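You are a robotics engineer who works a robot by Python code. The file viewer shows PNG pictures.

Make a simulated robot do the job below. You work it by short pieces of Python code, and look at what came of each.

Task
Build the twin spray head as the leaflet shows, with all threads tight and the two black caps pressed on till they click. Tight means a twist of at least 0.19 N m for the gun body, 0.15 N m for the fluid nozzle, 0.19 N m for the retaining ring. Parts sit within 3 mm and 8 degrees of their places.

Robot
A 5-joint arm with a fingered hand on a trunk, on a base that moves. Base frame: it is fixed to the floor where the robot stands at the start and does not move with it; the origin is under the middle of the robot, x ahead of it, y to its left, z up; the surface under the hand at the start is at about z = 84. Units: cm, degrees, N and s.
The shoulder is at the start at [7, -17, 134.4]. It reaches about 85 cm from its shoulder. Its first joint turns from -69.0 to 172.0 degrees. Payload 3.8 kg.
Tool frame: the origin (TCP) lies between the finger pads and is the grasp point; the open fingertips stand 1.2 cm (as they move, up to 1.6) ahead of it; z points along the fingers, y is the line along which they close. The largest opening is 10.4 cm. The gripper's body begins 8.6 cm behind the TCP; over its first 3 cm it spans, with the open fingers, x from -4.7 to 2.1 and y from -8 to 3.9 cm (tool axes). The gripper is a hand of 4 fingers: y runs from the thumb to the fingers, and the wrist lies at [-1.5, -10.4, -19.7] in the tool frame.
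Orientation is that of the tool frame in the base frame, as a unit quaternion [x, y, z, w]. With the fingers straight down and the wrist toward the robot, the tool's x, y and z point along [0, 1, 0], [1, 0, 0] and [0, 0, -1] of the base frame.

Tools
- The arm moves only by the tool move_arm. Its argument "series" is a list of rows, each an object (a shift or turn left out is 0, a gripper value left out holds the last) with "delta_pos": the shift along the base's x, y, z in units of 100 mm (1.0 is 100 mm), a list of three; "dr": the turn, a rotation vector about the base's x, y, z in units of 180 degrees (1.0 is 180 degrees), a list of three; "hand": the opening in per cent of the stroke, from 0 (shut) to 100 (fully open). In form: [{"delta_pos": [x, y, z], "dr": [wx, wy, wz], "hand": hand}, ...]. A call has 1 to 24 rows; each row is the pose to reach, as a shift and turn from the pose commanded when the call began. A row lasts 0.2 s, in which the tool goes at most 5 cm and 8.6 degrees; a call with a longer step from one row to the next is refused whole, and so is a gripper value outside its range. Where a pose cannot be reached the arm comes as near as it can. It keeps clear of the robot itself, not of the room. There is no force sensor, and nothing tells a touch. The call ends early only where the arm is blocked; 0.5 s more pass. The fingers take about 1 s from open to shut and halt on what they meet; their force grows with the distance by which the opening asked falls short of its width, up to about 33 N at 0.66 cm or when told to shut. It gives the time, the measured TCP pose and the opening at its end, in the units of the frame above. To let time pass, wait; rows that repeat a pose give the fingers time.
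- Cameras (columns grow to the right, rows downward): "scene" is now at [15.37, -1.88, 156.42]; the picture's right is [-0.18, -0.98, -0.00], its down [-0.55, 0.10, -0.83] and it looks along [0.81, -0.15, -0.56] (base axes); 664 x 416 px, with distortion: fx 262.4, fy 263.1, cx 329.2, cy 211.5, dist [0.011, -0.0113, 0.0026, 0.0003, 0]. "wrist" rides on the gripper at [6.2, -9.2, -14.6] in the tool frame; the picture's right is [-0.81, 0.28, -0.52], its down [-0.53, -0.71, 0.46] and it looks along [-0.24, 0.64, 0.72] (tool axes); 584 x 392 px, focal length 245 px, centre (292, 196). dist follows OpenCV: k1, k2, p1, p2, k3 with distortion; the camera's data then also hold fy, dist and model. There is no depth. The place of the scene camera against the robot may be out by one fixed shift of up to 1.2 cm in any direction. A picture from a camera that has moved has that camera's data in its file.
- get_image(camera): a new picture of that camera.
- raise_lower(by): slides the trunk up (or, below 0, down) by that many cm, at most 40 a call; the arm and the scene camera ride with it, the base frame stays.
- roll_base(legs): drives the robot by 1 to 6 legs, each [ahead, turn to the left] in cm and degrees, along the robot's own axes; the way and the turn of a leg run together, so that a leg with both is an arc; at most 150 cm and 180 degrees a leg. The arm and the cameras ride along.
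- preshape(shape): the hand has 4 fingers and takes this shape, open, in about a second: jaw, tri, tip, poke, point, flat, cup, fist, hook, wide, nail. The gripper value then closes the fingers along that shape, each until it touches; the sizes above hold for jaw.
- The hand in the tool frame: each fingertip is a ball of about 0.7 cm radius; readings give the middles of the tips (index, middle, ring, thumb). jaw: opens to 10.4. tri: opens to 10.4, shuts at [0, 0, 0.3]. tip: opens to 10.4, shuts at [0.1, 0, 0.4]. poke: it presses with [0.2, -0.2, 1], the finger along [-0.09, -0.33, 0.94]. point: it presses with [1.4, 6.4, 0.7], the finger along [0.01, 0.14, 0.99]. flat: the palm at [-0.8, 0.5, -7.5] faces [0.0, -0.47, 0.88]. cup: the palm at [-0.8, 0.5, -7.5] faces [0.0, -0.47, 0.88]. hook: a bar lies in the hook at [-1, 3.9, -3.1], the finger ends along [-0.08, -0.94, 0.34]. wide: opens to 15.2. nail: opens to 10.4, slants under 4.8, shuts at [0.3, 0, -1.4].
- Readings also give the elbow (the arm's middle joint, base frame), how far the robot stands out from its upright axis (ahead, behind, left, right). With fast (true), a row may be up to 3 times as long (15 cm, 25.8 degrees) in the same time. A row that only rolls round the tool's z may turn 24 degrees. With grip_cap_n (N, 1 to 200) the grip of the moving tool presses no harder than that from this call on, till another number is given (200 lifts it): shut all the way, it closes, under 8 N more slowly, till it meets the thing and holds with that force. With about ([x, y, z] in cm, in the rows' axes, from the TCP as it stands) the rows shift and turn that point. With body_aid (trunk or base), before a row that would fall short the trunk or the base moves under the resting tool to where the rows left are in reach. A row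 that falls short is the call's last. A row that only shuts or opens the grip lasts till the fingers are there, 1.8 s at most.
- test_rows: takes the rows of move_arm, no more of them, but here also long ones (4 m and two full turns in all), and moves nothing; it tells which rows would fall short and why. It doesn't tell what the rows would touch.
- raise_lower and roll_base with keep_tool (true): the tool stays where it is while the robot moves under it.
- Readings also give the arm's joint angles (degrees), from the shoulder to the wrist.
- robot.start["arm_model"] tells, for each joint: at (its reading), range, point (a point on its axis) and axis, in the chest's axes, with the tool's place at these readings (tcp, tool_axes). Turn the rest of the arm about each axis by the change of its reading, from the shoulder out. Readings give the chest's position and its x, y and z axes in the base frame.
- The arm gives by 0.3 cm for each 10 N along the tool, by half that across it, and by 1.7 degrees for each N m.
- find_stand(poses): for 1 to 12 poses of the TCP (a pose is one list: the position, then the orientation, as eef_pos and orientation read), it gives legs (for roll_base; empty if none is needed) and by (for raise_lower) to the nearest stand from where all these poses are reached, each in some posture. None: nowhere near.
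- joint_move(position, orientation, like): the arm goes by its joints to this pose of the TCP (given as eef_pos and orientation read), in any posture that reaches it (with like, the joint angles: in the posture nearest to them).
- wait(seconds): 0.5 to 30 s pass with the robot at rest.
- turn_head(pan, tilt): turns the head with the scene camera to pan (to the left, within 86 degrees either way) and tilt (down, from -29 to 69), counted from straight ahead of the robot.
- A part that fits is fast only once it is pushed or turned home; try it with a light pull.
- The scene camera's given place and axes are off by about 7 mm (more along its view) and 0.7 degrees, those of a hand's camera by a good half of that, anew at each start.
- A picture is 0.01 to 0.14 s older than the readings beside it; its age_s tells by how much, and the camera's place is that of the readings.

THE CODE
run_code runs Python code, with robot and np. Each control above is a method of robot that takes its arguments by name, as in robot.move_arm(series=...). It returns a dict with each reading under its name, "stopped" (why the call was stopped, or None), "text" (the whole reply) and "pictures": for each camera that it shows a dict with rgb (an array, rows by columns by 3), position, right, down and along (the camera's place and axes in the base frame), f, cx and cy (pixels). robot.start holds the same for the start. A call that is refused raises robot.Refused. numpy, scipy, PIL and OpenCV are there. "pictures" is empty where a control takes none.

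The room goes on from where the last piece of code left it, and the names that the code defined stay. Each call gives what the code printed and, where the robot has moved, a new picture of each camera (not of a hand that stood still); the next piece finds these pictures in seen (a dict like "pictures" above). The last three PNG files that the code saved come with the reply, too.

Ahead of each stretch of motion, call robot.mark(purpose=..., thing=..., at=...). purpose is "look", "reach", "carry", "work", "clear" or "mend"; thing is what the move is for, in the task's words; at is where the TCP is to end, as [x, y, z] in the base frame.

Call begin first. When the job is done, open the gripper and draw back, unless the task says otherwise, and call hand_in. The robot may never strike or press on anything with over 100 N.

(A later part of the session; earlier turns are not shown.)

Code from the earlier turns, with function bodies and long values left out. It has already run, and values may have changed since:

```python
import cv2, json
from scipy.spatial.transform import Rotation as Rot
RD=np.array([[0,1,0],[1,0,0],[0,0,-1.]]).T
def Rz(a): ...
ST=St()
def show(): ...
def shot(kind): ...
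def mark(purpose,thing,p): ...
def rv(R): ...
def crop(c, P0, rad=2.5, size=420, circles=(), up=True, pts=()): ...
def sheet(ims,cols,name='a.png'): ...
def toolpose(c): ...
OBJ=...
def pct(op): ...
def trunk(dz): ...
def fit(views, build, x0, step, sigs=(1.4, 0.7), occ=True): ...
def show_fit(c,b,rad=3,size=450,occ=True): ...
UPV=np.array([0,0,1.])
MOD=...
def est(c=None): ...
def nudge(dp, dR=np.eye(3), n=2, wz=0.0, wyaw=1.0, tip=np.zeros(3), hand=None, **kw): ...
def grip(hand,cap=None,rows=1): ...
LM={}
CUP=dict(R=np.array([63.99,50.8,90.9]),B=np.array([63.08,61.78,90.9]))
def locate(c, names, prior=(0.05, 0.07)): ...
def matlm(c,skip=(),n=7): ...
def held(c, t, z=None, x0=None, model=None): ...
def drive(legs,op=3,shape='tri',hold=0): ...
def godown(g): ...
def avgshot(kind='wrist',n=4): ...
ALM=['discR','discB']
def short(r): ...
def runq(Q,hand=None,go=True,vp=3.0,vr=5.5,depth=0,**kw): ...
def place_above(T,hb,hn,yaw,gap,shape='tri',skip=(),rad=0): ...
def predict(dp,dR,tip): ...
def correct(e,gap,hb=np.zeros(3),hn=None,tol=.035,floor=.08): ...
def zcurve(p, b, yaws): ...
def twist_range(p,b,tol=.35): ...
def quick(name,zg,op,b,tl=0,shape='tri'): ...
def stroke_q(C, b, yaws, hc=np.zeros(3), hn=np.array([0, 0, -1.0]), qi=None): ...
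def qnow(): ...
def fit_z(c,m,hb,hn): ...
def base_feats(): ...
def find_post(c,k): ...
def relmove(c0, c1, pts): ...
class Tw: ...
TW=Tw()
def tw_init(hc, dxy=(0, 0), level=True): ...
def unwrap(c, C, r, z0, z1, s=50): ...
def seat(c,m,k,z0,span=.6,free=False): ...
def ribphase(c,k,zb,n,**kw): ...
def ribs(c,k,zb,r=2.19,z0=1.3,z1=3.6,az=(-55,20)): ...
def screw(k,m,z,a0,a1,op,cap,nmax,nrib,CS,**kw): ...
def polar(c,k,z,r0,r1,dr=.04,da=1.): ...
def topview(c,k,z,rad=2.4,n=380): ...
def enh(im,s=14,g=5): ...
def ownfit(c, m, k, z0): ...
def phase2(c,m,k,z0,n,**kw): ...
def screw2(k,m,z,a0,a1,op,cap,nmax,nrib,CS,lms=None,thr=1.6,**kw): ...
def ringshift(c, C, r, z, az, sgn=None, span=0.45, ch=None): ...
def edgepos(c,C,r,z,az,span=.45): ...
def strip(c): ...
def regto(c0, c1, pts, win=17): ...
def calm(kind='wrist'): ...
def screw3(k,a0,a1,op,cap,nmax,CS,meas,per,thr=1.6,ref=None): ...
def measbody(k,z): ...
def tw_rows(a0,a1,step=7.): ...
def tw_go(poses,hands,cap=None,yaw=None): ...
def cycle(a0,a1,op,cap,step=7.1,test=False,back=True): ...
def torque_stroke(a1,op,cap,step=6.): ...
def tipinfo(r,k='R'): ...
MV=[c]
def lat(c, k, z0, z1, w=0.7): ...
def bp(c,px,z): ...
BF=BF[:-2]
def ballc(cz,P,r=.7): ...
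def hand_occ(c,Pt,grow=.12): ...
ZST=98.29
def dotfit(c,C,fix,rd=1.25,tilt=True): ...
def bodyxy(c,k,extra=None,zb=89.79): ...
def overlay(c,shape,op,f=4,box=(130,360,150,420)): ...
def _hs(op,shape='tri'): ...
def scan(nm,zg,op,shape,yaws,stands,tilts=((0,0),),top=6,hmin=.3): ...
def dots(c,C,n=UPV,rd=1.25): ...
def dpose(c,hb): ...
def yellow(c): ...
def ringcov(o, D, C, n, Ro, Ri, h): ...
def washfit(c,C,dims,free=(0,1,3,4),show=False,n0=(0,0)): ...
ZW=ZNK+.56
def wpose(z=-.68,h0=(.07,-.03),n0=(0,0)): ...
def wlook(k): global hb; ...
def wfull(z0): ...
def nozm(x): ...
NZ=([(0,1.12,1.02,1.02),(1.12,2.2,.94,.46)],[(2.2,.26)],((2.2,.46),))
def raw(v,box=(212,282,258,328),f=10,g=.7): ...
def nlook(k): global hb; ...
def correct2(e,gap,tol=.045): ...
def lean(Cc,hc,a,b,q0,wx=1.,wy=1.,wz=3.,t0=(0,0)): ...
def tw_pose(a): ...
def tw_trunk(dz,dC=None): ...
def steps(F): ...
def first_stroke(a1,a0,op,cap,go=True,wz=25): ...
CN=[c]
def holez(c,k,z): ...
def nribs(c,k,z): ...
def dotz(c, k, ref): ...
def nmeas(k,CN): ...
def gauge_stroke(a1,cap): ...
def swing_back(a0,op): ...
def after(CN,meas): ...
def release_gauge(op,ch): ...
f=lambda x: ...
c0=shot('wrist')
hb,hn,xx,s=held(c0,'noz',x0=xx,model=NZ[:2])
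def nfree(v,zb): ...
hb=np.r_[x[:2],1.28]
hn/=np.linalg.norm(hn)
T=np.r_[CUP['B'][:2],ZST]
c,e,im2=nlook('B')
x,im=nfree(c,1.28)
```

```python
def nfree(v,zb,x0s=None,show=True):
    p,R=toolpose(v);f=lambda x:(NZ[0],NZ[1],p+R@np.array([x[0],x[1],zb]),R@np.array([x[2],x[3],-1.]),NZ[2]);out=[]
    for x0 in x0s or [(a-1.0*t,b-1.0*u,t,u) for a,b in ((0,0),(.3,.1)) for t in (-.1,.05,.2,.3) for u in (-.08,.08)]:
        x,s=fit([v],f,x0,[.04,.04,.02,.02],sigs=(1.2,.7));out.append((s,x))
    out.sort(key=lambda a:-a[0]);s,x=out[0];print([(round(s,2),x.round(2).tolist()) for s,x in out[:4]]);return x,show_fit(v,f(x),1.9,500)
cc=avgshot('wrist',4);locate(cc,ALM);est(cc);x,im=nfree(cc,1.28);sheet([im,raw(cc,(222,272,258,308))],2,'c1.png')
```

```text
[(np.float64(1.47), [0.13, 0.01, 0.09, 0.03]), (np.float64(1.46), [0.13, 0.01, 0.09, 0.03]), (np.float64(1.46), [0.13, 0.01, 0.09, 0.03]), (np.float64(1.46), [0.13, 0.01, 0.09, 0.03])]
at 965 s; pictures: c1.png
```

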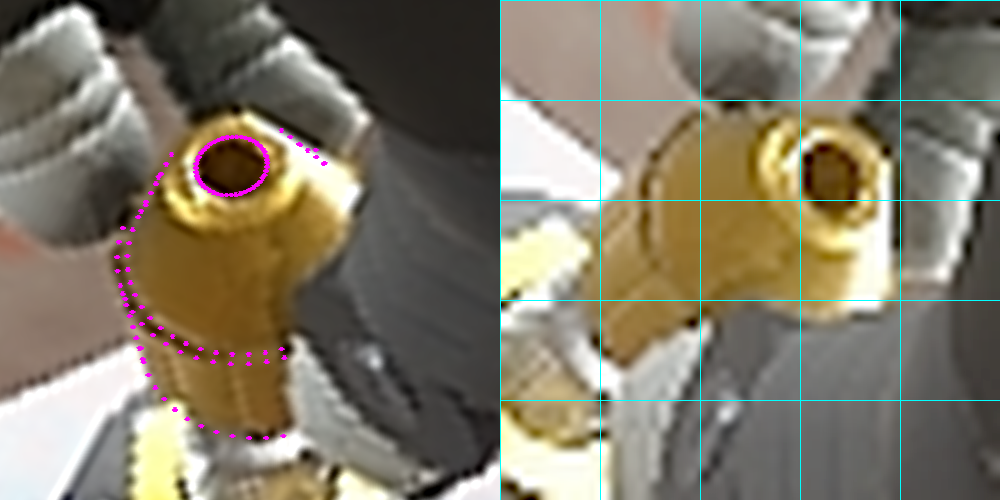

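```python
hb=np.r_[x[:2],1.28];hn=np.r_[x[2:],-1];hn/=np.linalg.norm(hn);b=bodyxy(cc,'B');e=ST.pe+ST.Re@hb-T-np.r_[b[0],0];print(e,b)
dR=Rot.from_rotvec(np.cross(ST.Re@hn,UPV)).as_matrix();print('predicted dz',predict(np.r_[-e[:2],0],dR,hb))
correct(e,.7,hb,hn,floor=.6)
c,e,im2=nlook('B');x,im=nfree(c,1.28,[np.r_[hb[:2],hn[:2]],np.r_[hb[:2]-[.05,0],hn[:2]+[.06,0]]]);sheet([np.hstack([im,im2])],1,'c1.png')
```

```text
[0.11 0.02 1.27] (array([ 0.03, -0.04]), np.float64(1.24))
predicted dz 0.7234488020369987
(array([ 0.03, -0.02]), np.float64(1.21)) noz-T [0.06 0.1  0.43] 1.52 tool [0.13 0.02 1.28] tilt [0.2 0.2] 1.13 [[0.78, 1.6, 0.39], [-0.91, 1.05, 0.37], [-0.02, -1.59, 0.31]]
[(np.float64(1.56), [0.11, 0.09, 0.1, -0.01]), (np.float64(1.53), [0.14, 0.17, 0.09, -0.05])]
at 966 s; pictures: scene, wrist, c1.png
```

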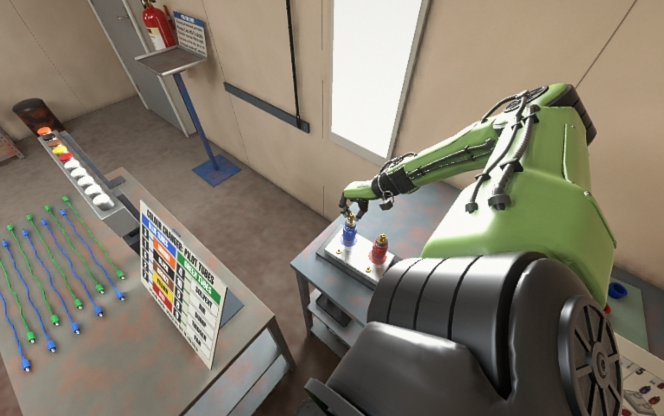

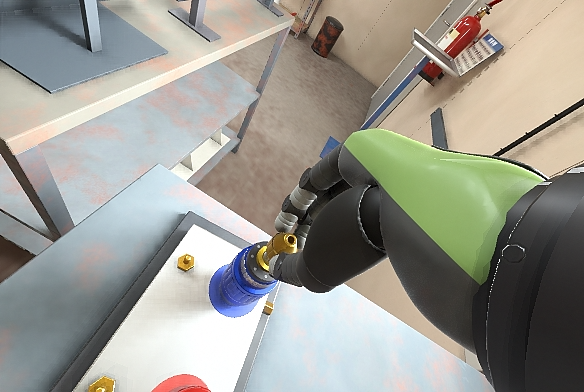

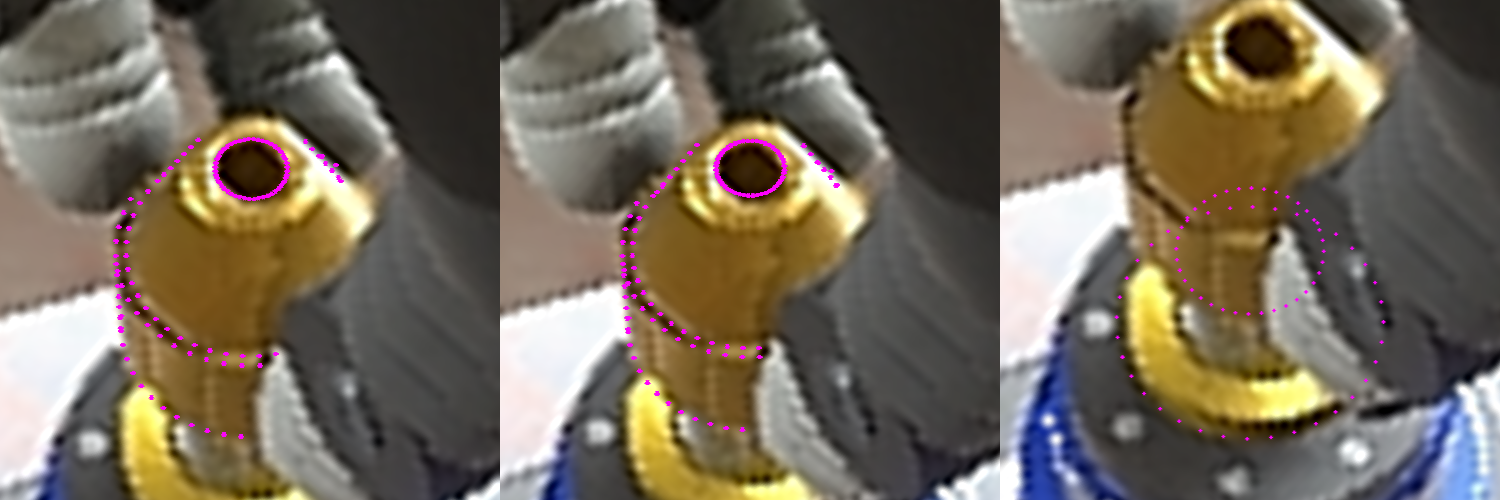

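```python
hb=np.array([.14,.0,1.23]);hn=np.array([.095,.01,-1]);hn/=np.linalg.norm(hn)
d,_=nudge([-.03,-.06,0],n=1,tip=hb,wz=1,wyaw=.1)
c,e,im2=nlook('B');sheet([im2],1,'c1.png');cA=c
```

```text
(array([0.01, 0.  ]), np.float64(1.21)) noz-T [ 0.02 -0.06  0.69] 1.52 tool [0.14 0.03 1.23] tilt [ 0.  -1.1] 1.13 [[0.78, 1.6, 0.39], [-0.91, 1.05, 0.37], [-0.02, -1.59, 0.31]]
at 967 s; pictures: scene, wrist, c1.png
```

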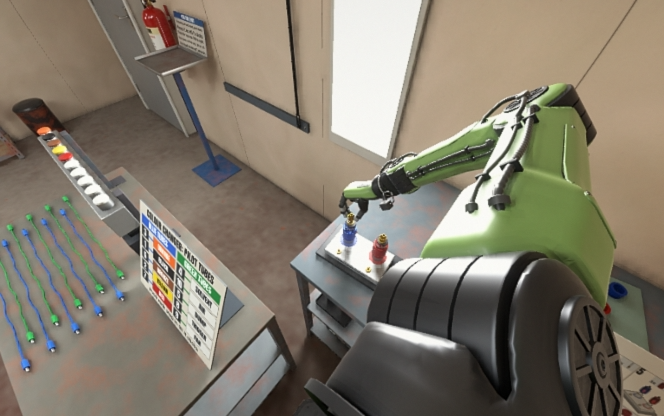

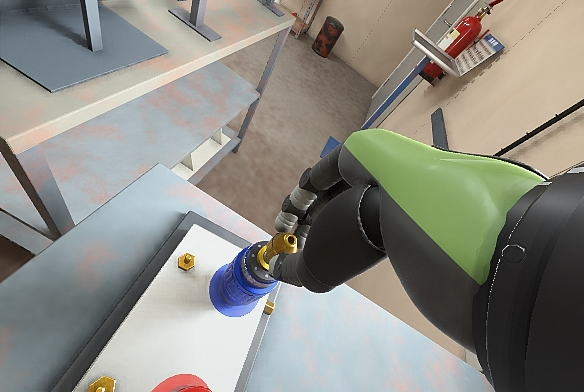

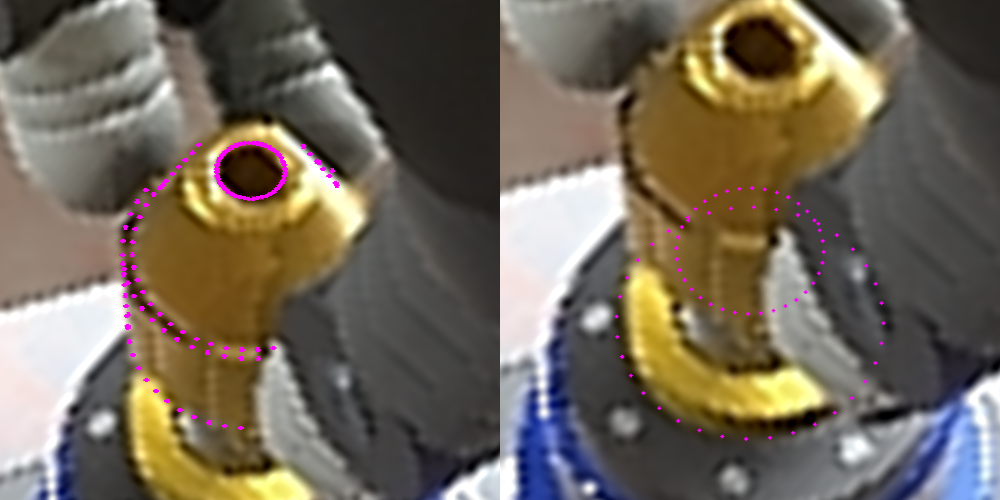

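```python
trunk(-.52);c,e,im1=nlook('B');cA=c;im2=im1
if np.hypot(*e[:2])<.085:
    trunk(-.55-e[2]);c,e,im2=nlook('B');print(relmove(cA,c,BF));cB=c
sheet([im1,im2],1,'c1.png')
```

```text
(array([ 0., -0.]), np.float64(1.17)) noz-T [ 0.03 -0.05  0.07] 1.5 tool [0.14 0.04 1.23] tilt [-0.1 -1.1] 1.13 [[0.78, 1.6, 0.39], [-0.91, 1.05, 0.37], [-0.02, -1.59, 0.31]]
(array([0.01, 0.  ]), np.float64(1.16)) noz-T [-0.02 -0.06 -0.45] 1.39 tool [0.19 0.06 1.23] tilt [-0.  -1.1] 1.2 [[0.93, 1.61, 0.37], [-0.77, 1.1, 0.34], [0.02, -1.57, 0.4]]
(array([ 0.  ,  0.02, -0.57]), np.float64(0.1815927199616567))
at 968 s; pictures: scene, wrist, c1.png
```

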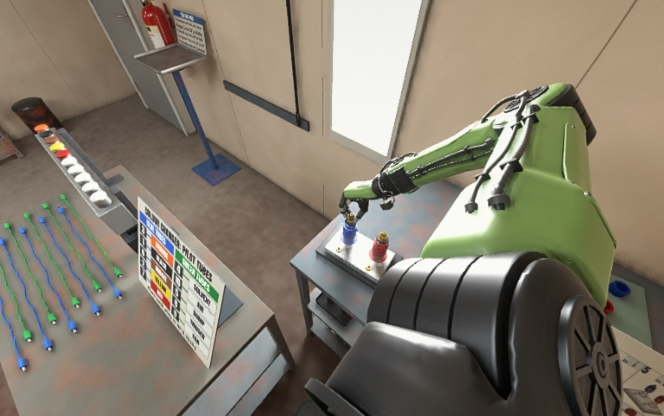

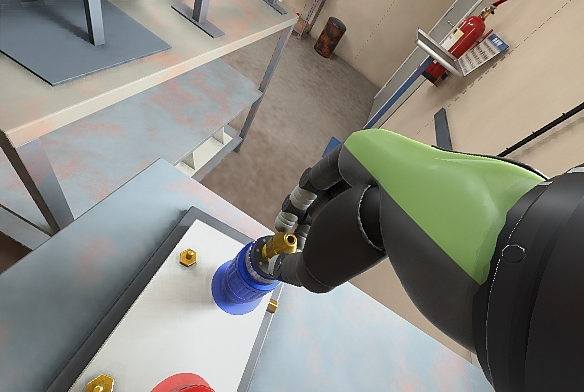

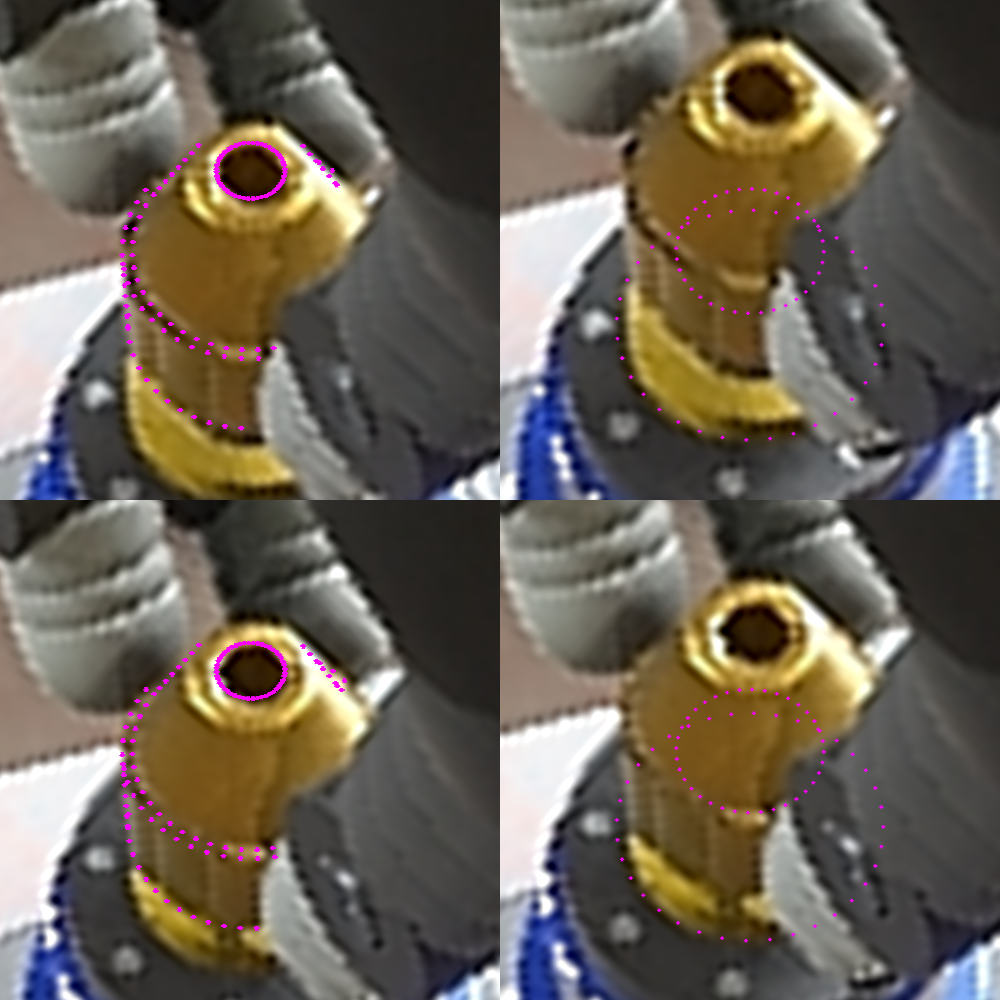

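```python
trunk(-.2);c,e,im2=nlook('B');print(relmove(cB,c,BF),seat(c,NZ,'B',97.7));sheet([im2],1,'c1.png')
tw_init(np.array([.26,.05,.4]));t0=np.degrees(rv((Rz(TW.yaw)@RD).T@TW.cur[1]))[:2];print(TW.C,TW.yaw,TW.b,'by camera',ST.pe+ST.Re@TW.hc,t0)
out=[]
for a in range(90,50,-6):
    q,t,dz=lean(TW.C,TW.hc,a,TW.b,TW.q,2,2,15,t0);out.append((a,*t,dz))
print(np.array(out).T.round(2))
hc2=np.array([-.03,-.08,.4])
for db in (0,.3,.6):
    out=[]
    for a in range(110,40,-6):
        q,t,dz=lean(TW.C+[0,0,-.3],hc2,a,TW.b+[0,0,0,db],TW.q,2,1,22);out.append((a,*t,dz))
    print(db);print(np.array(out).T[1:].round(1))
```

```text
(array([0.  , 0.02]), np.float64(1.15)) noz-T [ 0.01  0.01 -0.55] 1.33 tool [0.15 0.13 1.23] tilt [-0.1 -1.1] 1.44 [[0.8, 1.45, 0.46], [-0.86, 1.04, 0.24], [0.03, -1.5, 0.32]]
(array([-0.12,  0.43, -1.02]), np.float64(3.6911850799870365)) (np.float64(97.76), np.float64(1.3))
[63.04 61.83 98.32] 96.48638804918707 [ 12.92  24.3   91.47 142.87] by camera [63.07 61.7  98.57] [-1.64  5.21]
[[90.   84.   78.   72.   66.   60.   54.  ]
 [-0.35  0.91  1.72  0.57 -1.21 -2.18 -2.48]
 [ 6.94  7.77  7.29  3.2   1.39  2.36  4.15]
 [-0.24 -0.49 -0.77 -0.94 -0.67 -0.4  -0.17]]
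0
[[-0.4 -0.2  0.1  0.7  1.4  2.2 -0.3 -0.4 -0.2 -0.5 -1.2 -1.2]
 [-4.6 -1.8  0.9  3.4  5.8  7.6 -3.8 -1.6 -0.2  0.3  2.   5.7]
 [ 0.1  0.  -0.  -0.1 -0.2 -0.3 -0.1 -0.  -0.  -0.  -0.  -0. ]]
0.3
[[-0.8 -0.7 -0.3  0.2  0.9  0.4  0.   0.1  1.1  0.3 -0.1  0. ]
 [-6.5 -3.8 -1.4  0.7  1.8 -2.4 -1.   0.9  0.1 -0.4  2.9  6.7]
 [ 0.1  0.1  0.  -0.  -0.1 -0.1 -0.   0.   0.   0.   0.   0.1]]
0.6
[[-1.6 -1.6 -1.3 -0.9 -0.4 -0.4 -0.5 -0.6 -0.4  1.4 -1.1 -2.1]
 [-8.3 -5.7 -3.3 -1.3 -0.1  0.5  1.8  3.8  6.1  0.6 11.9 14.7]
 [ 0.2  0.1  0.1  0.1  0.   0.   0.1  0.1  0.1  0.1  0.2  0.1]]
at 969 s; pictures: scene, wrist, c1.png
```

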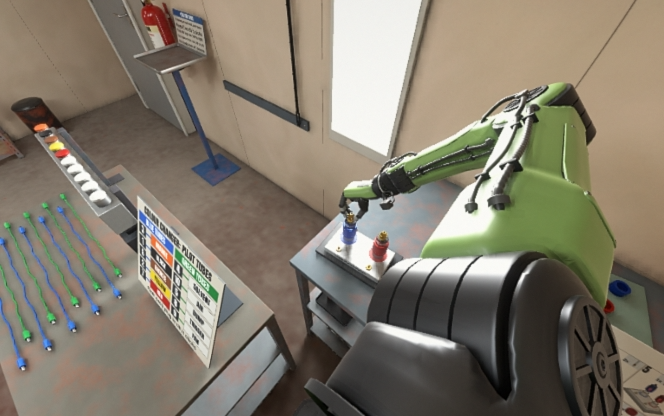

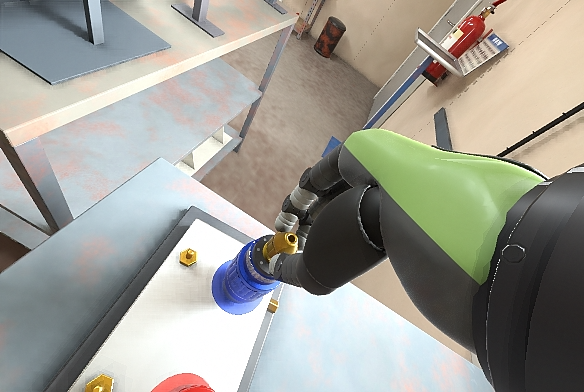

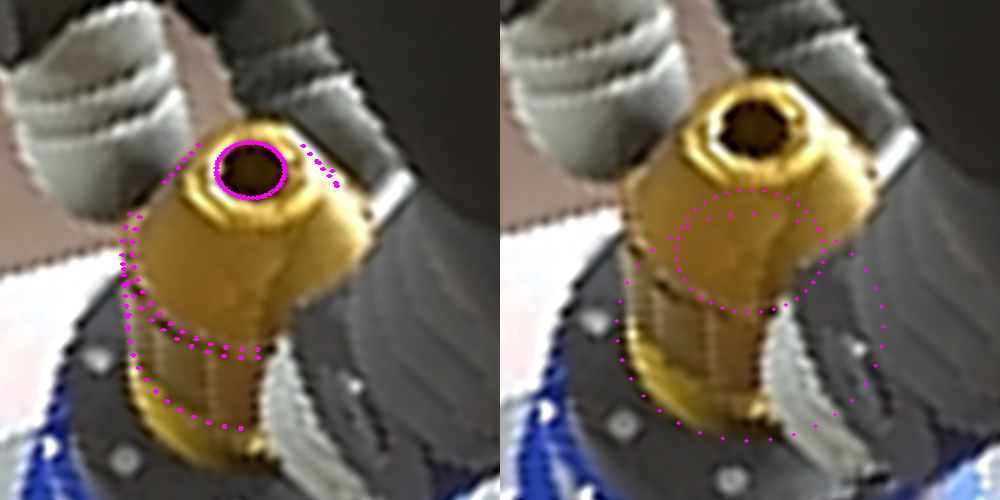

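```python
mark('work','fluid nozzle',np.r_[CUP['B'][:2],98.7])
grip(pct(3.1));tw_trunk(.55,-.2);TW.C=TW.C+[.02,.04,0];TW.hc=hc2
F=[tw_pose(102)[0],tw_pose(108)[0]];F=[(TW.cur[0]*.5+F[0][0]*.5,Rot.from_matrix([TW.cur[1],F[0][1]]).mean().as_matrix())]+F;print(steps([TW.cur]+F),[round(f[0][2]-TW.cur[0][2],2) for f in F])
assert tw_go(F,[pct(3.1)]*3,None,108)
c=avgshot('wrist',2);print(locate(c,ALM),bodyxy(c,'B'),seat(c,NZ,'B',97.7),holez(c,'B',97.7),ST.p);CN2=[c]
p,R=toolpose(c);print('axis in tool',R.T@(np.r_[CUP['B'][:2],98.2]-p),cycle(108,44,3.1,7,test=True),steps(tw_rows(108,44,7.1)))
sheet([show_fit(c,(NZ[0],NZ[1],np.r_[CUP['B'][:2],97.72],UPV,NZ[2]),2.2,600)],1,'c1.png')
```

```text
6.489813773110859 [np.float64(-0.31), np.float64(-0.62), np.float64(-0.59)]
(['discR', 'discB'], array([ 0.05, -0.01,  0.13,  0.01, -0.05, -0.02]), array([-0.06,  0.04,  0.36, -0.05])) (array([-0.01, -0.01]), np.float64(1.13)) (np.float64(97.664), np.float64(1.23)) (np.float64(97.62999999999916), np.float64(0.5456635196014817)) [63.14 61.74 98.81]
axis in tool [ 0.11 -0.03  0.52] (24, 'every row is in reach') 7.471483106803766
at 972 s; pictures: scene, wrist, c1.png
```

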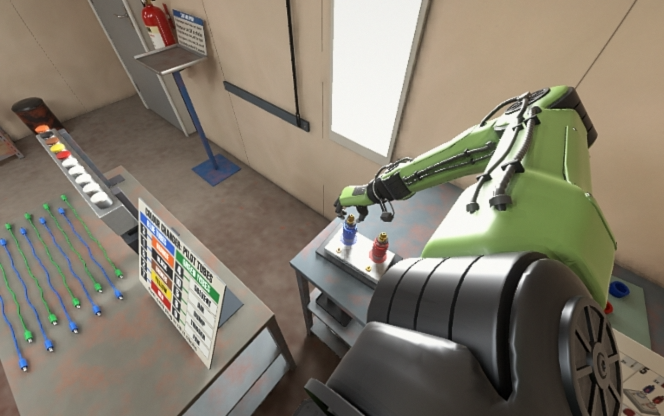

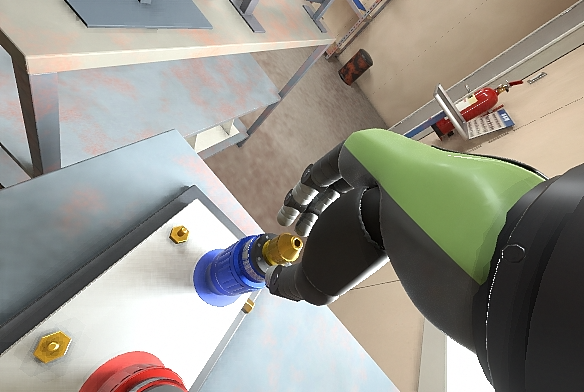

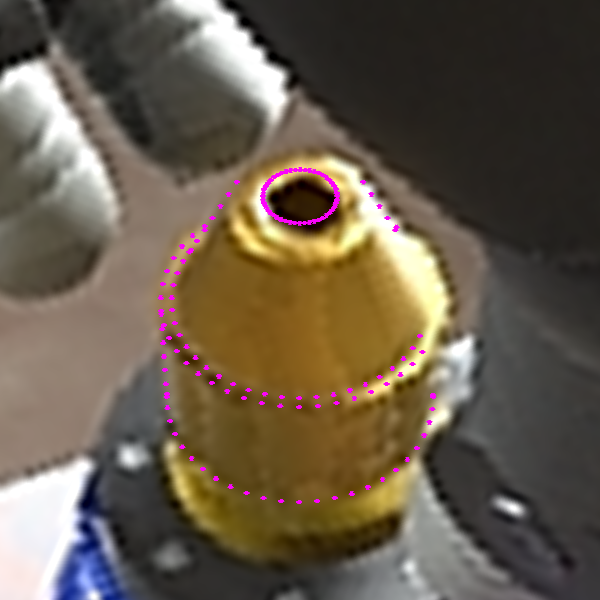

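```python
TW.C=TW.C+[-.07,-.02,0]
mB=nmeas('B',CN2);print(np.round(mB(CN2[0])[1:],3))
screw3('B',108,44,3.1,7,6,CN2,mB,30,thr=-1)
sheet([crop(c,np.r_[CUP['B'][:2],98.3],1.9,380) for c in CN2[:1]+CN2[-3:]],4,'c1.png')
```

```text
[97.63 -0.    2.  ]
1 979.3 turn mod 30: 0.0 [97.615, -0.09, 2.0] [-0.13  0.13  0.09  0.19  0.08 -0.67] 0.09
2 986.1 turn mod 30: 0.0 [97.586, -0.096, 2.0] [-0.14  0.06  0.07  0.16  0.17 -0.83] 0.12
3 992.7 turn mod 30: 0.0 [97.584, -0.089, 2.0] [-0.06  0.07 -0.14  0.14  0.3  -0.35] 10.15
4 999.3 turn mod 30: 0.0 [97.557, -0.097, 2.0] [-0.07  0.03  0.01  0.23  0.28 -0.67] 7.69
5 1005.9 turn mod 30: 0.0 [97.535, -0.04, 2.0] [-0.03 -0.19  0.04  0.07  0.12  0.03] 9.75
6 1012.9 turn mod 30: 0.0 [97.532, -0.012, 2.0] [ 0.11 -0.02 -0.04  0.1   0.02  0.16] 7.2
at 1013 s; pictures: scene, wrist, c1.png
```

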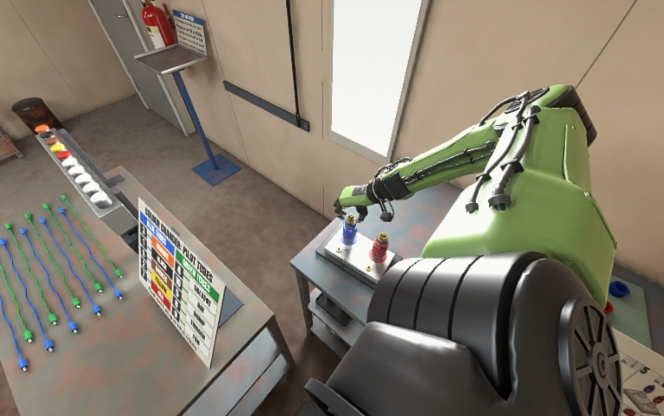

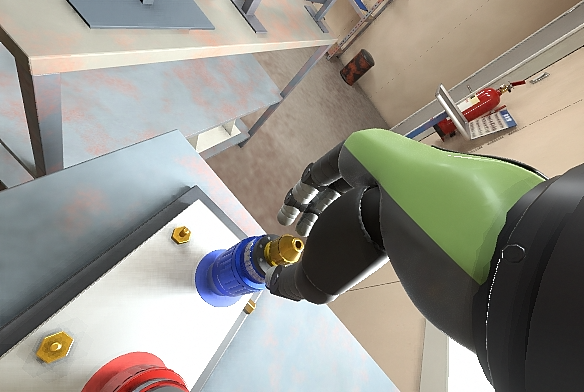

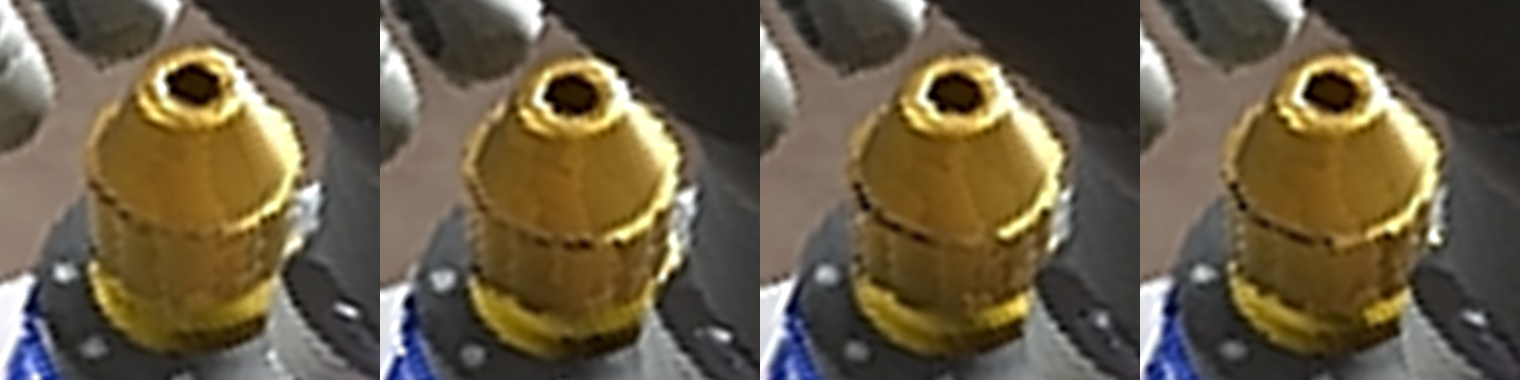

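```python
screw3('B',108,44,3.1,7,6,CN2,mB,30,thr=-1)
tw_trunk(-.28)
screw3('B',108,44,3.1,7,9,CN2,mB,30,thr=-1)
GV2=[];g,ch=gauge_stroke(50,22);GV2.append(g)
sheet([crop(c,np.r_[CUP['B'][:2],98.1],1.9,380) for c in CN2[-3:]+[ch]],4,'c1.png')
```

```text
7 1019.7 turn mod 30: 0.0 [97.516, -0.036, 2.0] [ 0.02  0.03  0.   -0.01 -0.02  0.15] 0.05
8 1026.3 turn mod 30: 0.0 [97.515, -0.205, 2.0] [-0.03  0.03  0.03  0.23  0.12 -0.75] 9.42
9 1033.0 turn mod 30: 0.0 [97.481, 0.019, 2.0] [-0.12  0.02 -0.16  0.    0.    0.  ] 0.09
10 1039.8 turn mod 30: 0.0 [97.447, -0.007, 2.0] [-0.2   0.12 -0.12  0.05  0.07 -0.6 ] 0.06
11 1046.5 turn mod 30: 0.0 [97.459, -0.019, 2.0] [ 0.03  0.01 -0.11  0.07  0.02  0.14] 0.1
12 1053.4 turn mod 30: 0.0 [97.435, 0.02, 2.0] [ 0.05 -0.07  0.07  0.23  0.02 -0.13] 7.49
13 1060.9 turn mod 30: 0.0 [97.399, 0.001, 2.0] [ 0.01  0.05  0.   -0.01 -0.08  0.02] 0.06
14 1068.0 turn mod 30: 0.0 [97.388, -0.038, 2.0] [-0.05 -0.01 -0.03  0.03  0.04 -0.05] 0.07
15 1074.8 turn mod 30: 0.0 [97.364, -0.039, 2.0] [ 0.08 -0.01  0.07 -0.01 -0.14  0.19] 0.06
16 1081.8 turn mod 30: 0.0 [97.351, 0.004, 2.0] [ 0.15 -0.03  0.05  0.03 -0.06  0.28] 0.05
17 1088.6 turn mod 30: 0.0 [97.331, 0.034, 2.0] [-0.03  0.09  0.03  0.11 -0.   -0.06] 0.04
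18 1095.6 turn mod 30: 0.0 [97.323, -0.063, 2.0] [-0.1   0.02  0.01  0.12  0.19 -0.71] 0.13
19 1102.7 turn mod 30: 0.0 [97.308, -0.018, 2.0] [ 0.03 -0.04  0.07 -0.02 -0.06  0.11] 0.05
20 1109.3 turn mod 30: 0.0 [97.299, -0.004, 2.0] [-0.08  0.01 -0.08  0.13  0.11 -0.42] 0.07
21 1116.0 turn mod 30: 0.0 [97.283, -0.033, 2.0] [ 0.06 -0.05 -0.02  0.   -0.01  0.24] 0.07
give [ 0.1  -0.17 -0.31] shift [-0.03  0.11  0.14] op 1.1 tips x [ 0.92 -0.93  0.01] q5 0.2
at 1119 s; pictures: scene, wrist, c1.png
```

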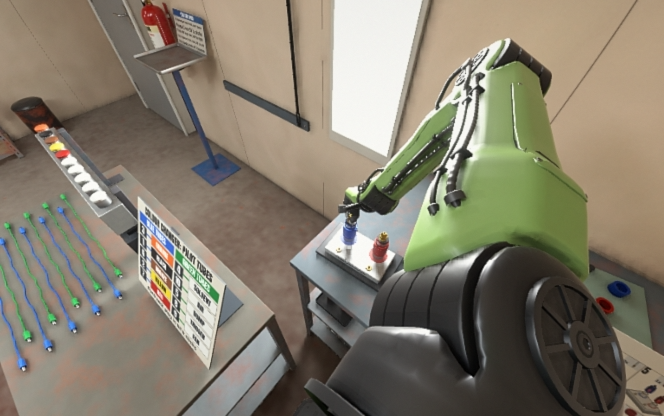

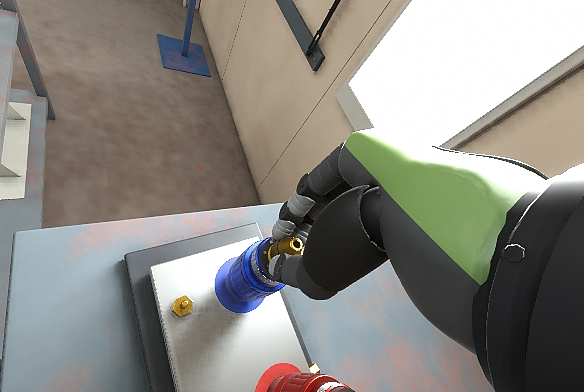

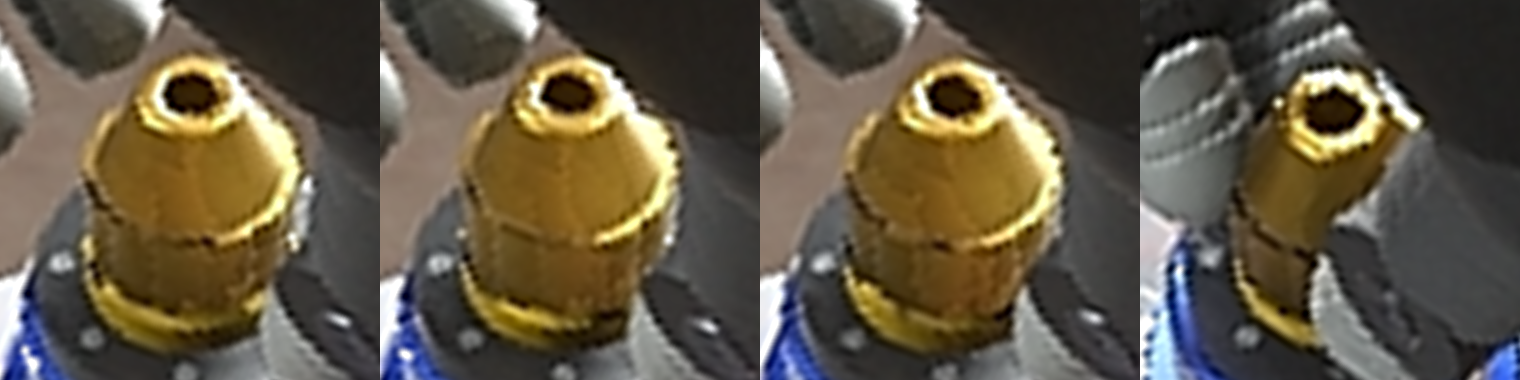

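```python
for i in range(4):
    swing_back(108,3.1);after(CN2,mB)
    g,ch=gauge_stroke(50,27);GV2.append(g)
    if g-GV2[0]>.3 and ST.tips[3,0]<-.3: break
print(ST.tips.tolist())
sheet([crop(c,np.r_[CUP['B'][:2],98.1],1.9,380) for c in CN2[-3:]+[ch]],4,'c1.png')
```

```text
22 [97.26 -0.04  2.  ]
give [-0.08 -0.56 -0.26] shift [-0.08  0.16  0.16] op 0.68 tips x [ 1.11 -0.89  0.15] q5 0.6
    23 [97.24  0.01  2.  ]
give [ 0.15 -0.39 -0.22] shift [-0.1   0.04  0.22] op 0.82 tips x [ 1.01 -1.1   0.3 ] q5 -0.2
    24 [97.22 -0.1   2.  ]
give [ 0.02 -0.72 -0.35] shift [ 0.36 -0.21  0.01] op 0.9 tips x [ 1.08 -0.64  0.09] q5 0.1
    25 [97.21 -0.03  2.  ]
give [-0.03 -0.35 -0.1 ] shift [-0.02 -0.33  0.24] op 1.03 tips x [ 1.38 -1.04  0.08] q5 -0.2
[[1.38, 0.59, 0.23], [-1.04, 1.13, 0.2], [-2.54, -0.41, -6.58], [0.08, -1.47, 0.09]]
at 1146 s; pictures: scene, wrist, c1.png
```

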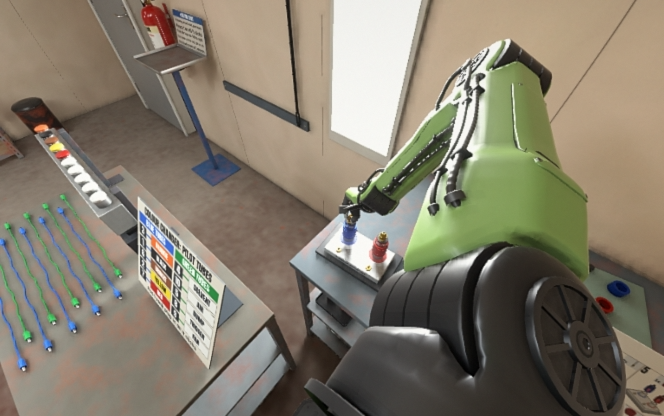

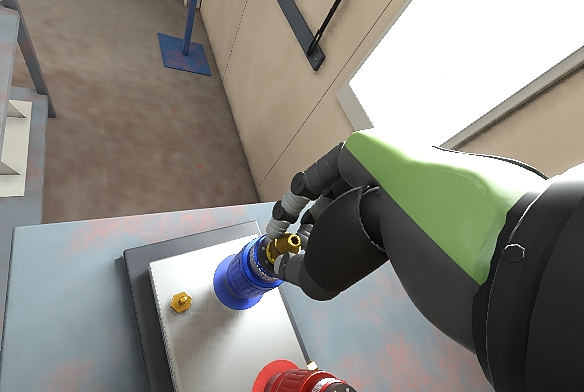

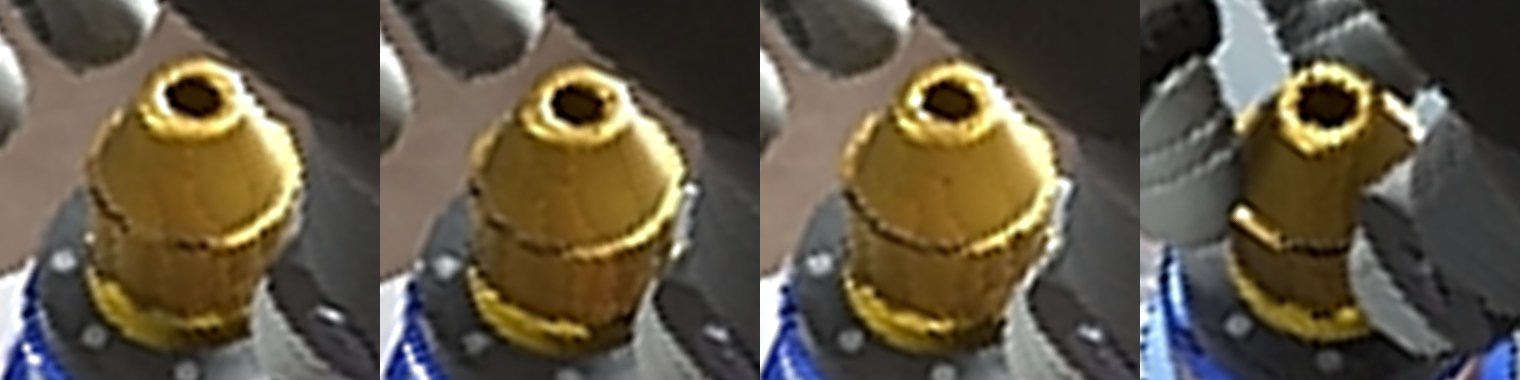

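```python
swing_back(108,3.1);after(CN2,mB);p,R=toolpose(CN2[-1]);print('axis in tool',R.T@(np.r_[CUP['B'][:2],97.95]-p),'R had',(lambda p,R:R.T@(np.r_[CUP['R'][:2],97.95]-p))(*toolpose(CN[-1])))
tw_trunk(-.15)
g,ch=gauge_stroke(50,23);GV2.append(g);print(ST.tips.tolist())
sheet([crop(c,np.r_[CUP['B'][:2],98.1],1.9,380) for c in CN2[-3:]+[ch]],4,'c1.png')
```

```text
26 [97.22 -0.04  2.  ]
axis in tool [-0.15 -0.07  0.48] R had [ 0.01 -0.05  0.47]
PROBLEM stopped in row 12: the arm was blocked; the commanded pose is now the measured one []
Traceback (most recent call last):
  File "code238", line 3, in <module>
    g,ch=gauge_stroke(50,23);GV2.append(g);print(ST.tips.tolist())
         ~~~~~~~~~~~~^^^^^^^
  File "code217", line 3, in gauge_stroke
    assert tw_go(F,[0]*len(F),cap,a1)
           ~~~~~^^^^^^^^^^^^^^^^^^^^^
AssertionError
at 1154 s; pictures: scene, wrist
```

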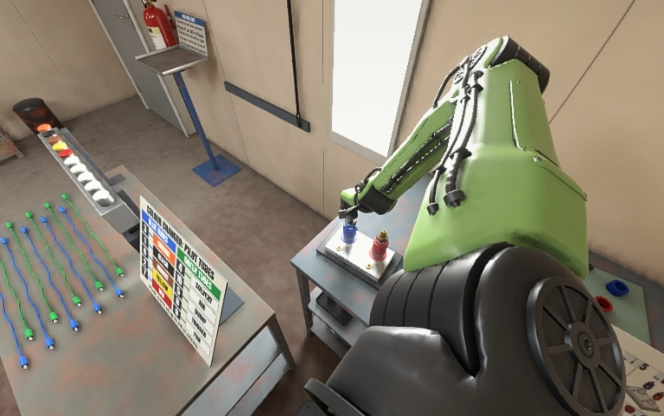

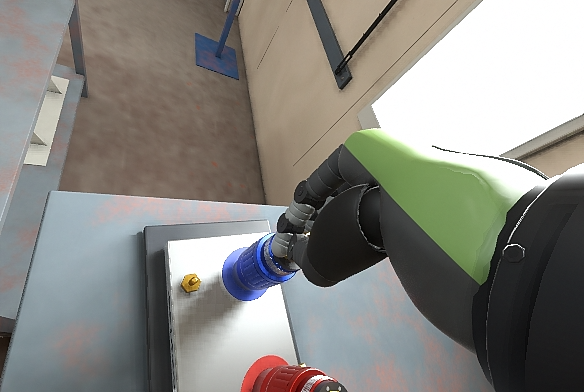

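```python
print(ST.r['text'][:900]);show();print(ST.tips.tolist())
c=avgshot('wrist',3);print(locate(c,ALM),bodyxy(c,'B'));p,R=toolpose(c);print('axis in tool',R.T@(np.r_[CUP['B'][:2],97.95]-p),p)
s=avgshot('scene',6)
sheet([np.clip(255*(crop(c,np.r_[CUP['B'][:2],98.1],4,600)/255.)**.7,0,255).astype(np.uint8),crop(s,np.r_[CUP['B'][:2],98.1],7,600)],2,'c1.png')
```

```text
time_s: 1154.2
eef_pos: [80.33, 33.64, 98.72]
orientation: [0.454, 0.891, -0.01, 0.003]
opening: 0.73
shape: tri
fingertips: [[0.6, -0.6, -0.21], [-1.47, 2.06, 0.65], [-2.45, -0.37, -6.63], [-0.2, 0.26, -0.25]]
joint angles: [-64.0, 104.1, 0.0, 104.5, 0.0, -34.3, 132.7]
elbow: [73.15, 14.65, 143.82]
joints allow a turn about the tool's z of: [0.0, -30.0]
trunk travel left (down, up): [-88.4, 5.6]
robot x, y, heading: [21.26, 17.36, 69.0]
stands out: [40.6, 27.2, 30.9, 55.8]
chest position: [20.33, 17.48, 143.09]
chest axes: [[0.3539, 0.9353, 0.002], [-0.9353, 0.3539, -0.0056], [-0.0059, 0.0001, 1.0]]
head pan, tilt: [-52.1, 50.0]
stopped in row 12: the arm was blocked; the commanded pose is now the measured one
t 1154.2 p [61.64 61.52 98.72] yaw 58.2 z-axis [ 0.25 -1.17] q [-64.  104.1 104.5 -34.3 132.7] b [ 12.21  23.87  91.49 143.09] op 0.73 stop stopped in row 12: the arm was blocked; the commanded pose is now the measured one
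[[0.6, -0.6, -0.21], [-1.47, 2.06, 0.65], [-2.45, -0.37, -6.63], [-0.2, 0.26, -0.25]]
([], array([0., 0., 0., 0., 0., 0.]), array([], dtype=float64)) (array([-0.02,  0.13]), np.float64(0.36))
axis in tool [-0.11  0.82  0.59] [62.57 61.15 98.56]
at 1155 s; pictures: c1.png
```

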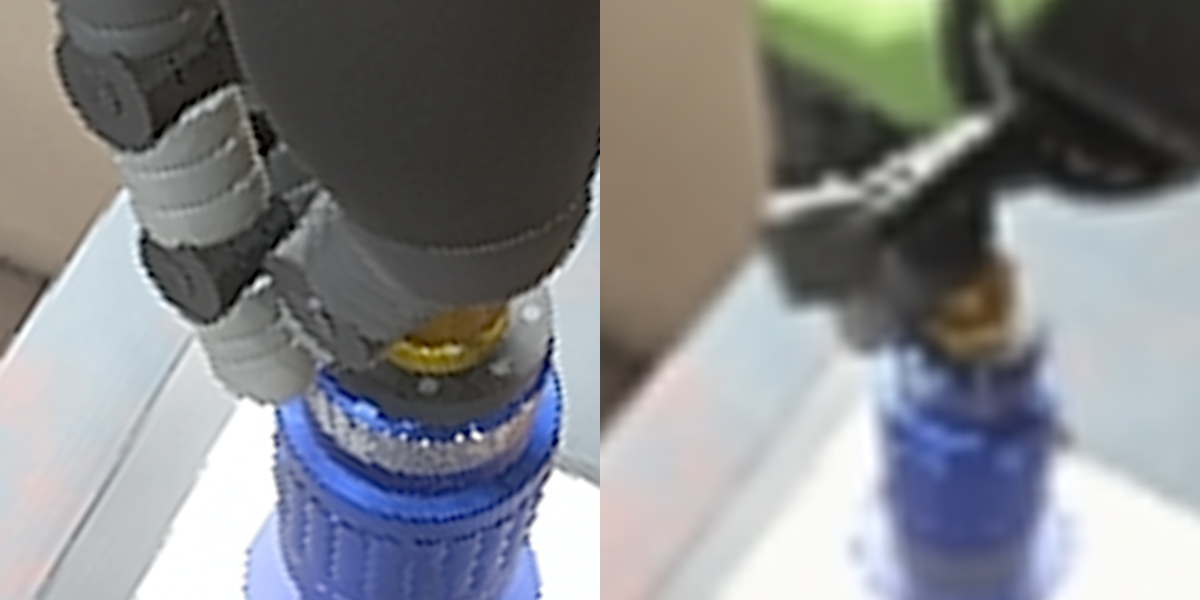

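```python
mark('mend','fluid nozzle',np.r_[CUP['B'][:2],98.5])
grip(pct(4.6),rows=2);show();print(ST.tips.tolist(),ST.r['chest axes'])
c=avgshot('wrist',3);print(locate(c,ALM),bodyxy(c,'B'));p,R=toolpose(c);print('axis in tool',R.T@(np.r_[CUP['B'][:2],97.95]-p),p,holez(c,'B',97.25))
s=avgshot('scene',6)
sheet([crop(c,np.r_[CUP['B'][:2],97.5],3,600,[(np.r_[CUP['B'][:2],ZW+.45],1.12)]),crop(s,np.r_[CUP['B'][:2],94],9,600,[(np.r_[CUP['B'][:2],87.52],2.86)])],2,'c1.png')
```

```text
t 1156.3 p [62.36 61.62 98.23] yaw 58.3 z-axis [-1.13 -1.17] q [-63.5 103.2 103.7 -32.4 131.9] b [ 13.01  24.15  91.33 143.1 ] op 4.67 stop None
[[0.86, 3.14, 0.33], [-0.88, 3.11, 0.42], [-2.51, -0.7, -5.52], [0.04, -3.21, 0.29]] [[0.3566, 0.9343, -0.0002], [-0.9343, 0.3566, 0.0004], [0.0004, 0.0001, 1.0]]
([], array([0., 0., 0., 0., 0., 0.]), array([], dtype=float64)) (array([ 1.26, -0.92]), np.float64(1.29))
axis in tool [-0.5   0.55  0.33] [62.37 61.58 98.3 ] (np.float64(97.77499999999861), np.float64(5.997323228854722))
at 1156 s; pictures: scene, wrist, c1.png
```

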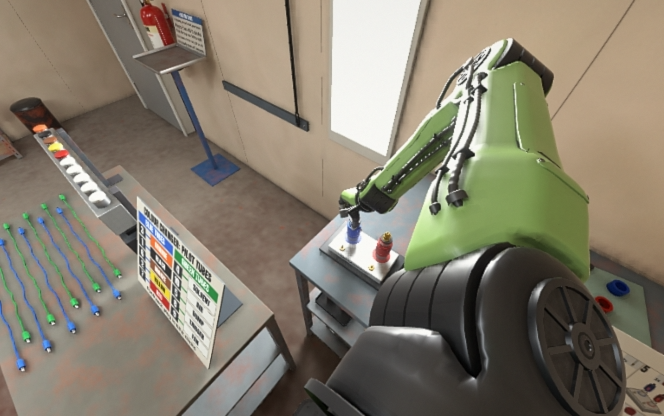

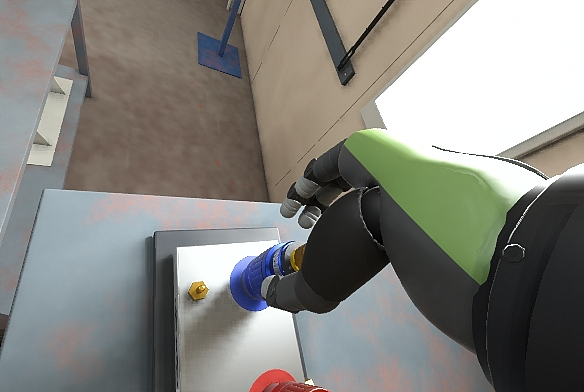

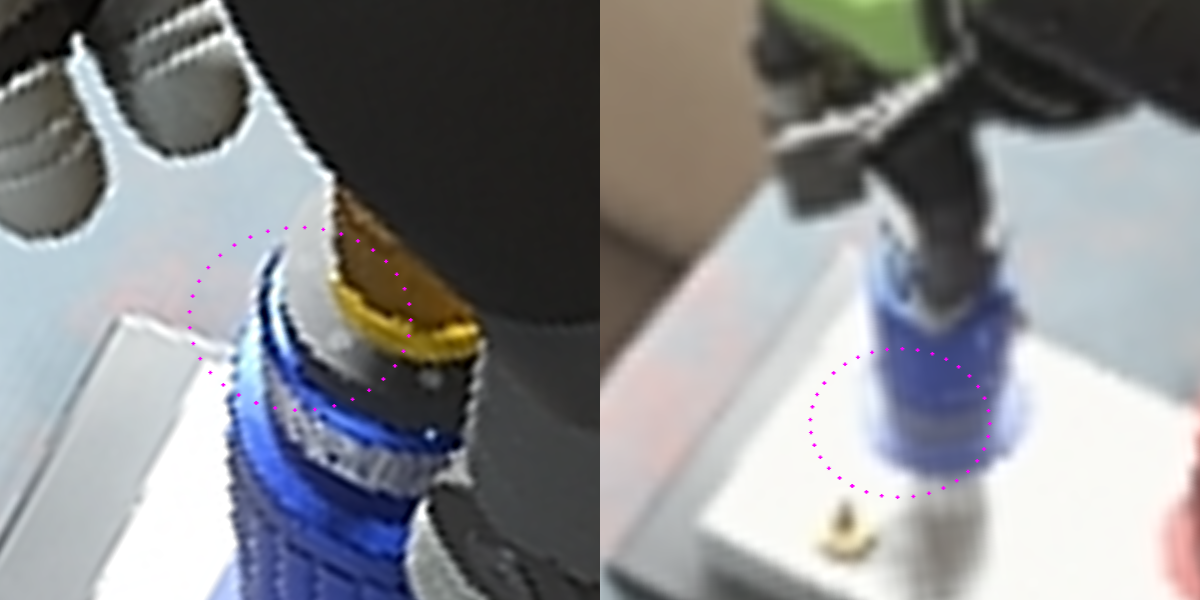

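```python
import inspect
cw=avgshot('wrist',6); cs=avgshot('scene',6)
from PIL import Image
Image.fromarray(cw['rgb']).resize((584*2,392*2),Image.LANCZOS).save('c1.png')
Image.fromarray(cs['rgb']).resize((664*2,416*2),Image.LANCZOS).save('c2.png')
print(LM.keys()); print(MOD.keys())
```

```text
dict_keys(['cupR', 'discR', 'cupB', 'discB', 'diaA', 'washA', 'washB', 'pistA', 'bodyB', 'capA', 'acA', 'ringR', 'diaB', 'bodyR', 'pistB', 'nozA', 'nozB', 'acB', 'ringB', 'capB'])
dict_keys(['dia', 'wash', 'ring', 'cap', 'piston', 'noz', 'ac', 'body', 'spring', 'needle'])
at 1156 s; pictures: c1.png, c2.png
```

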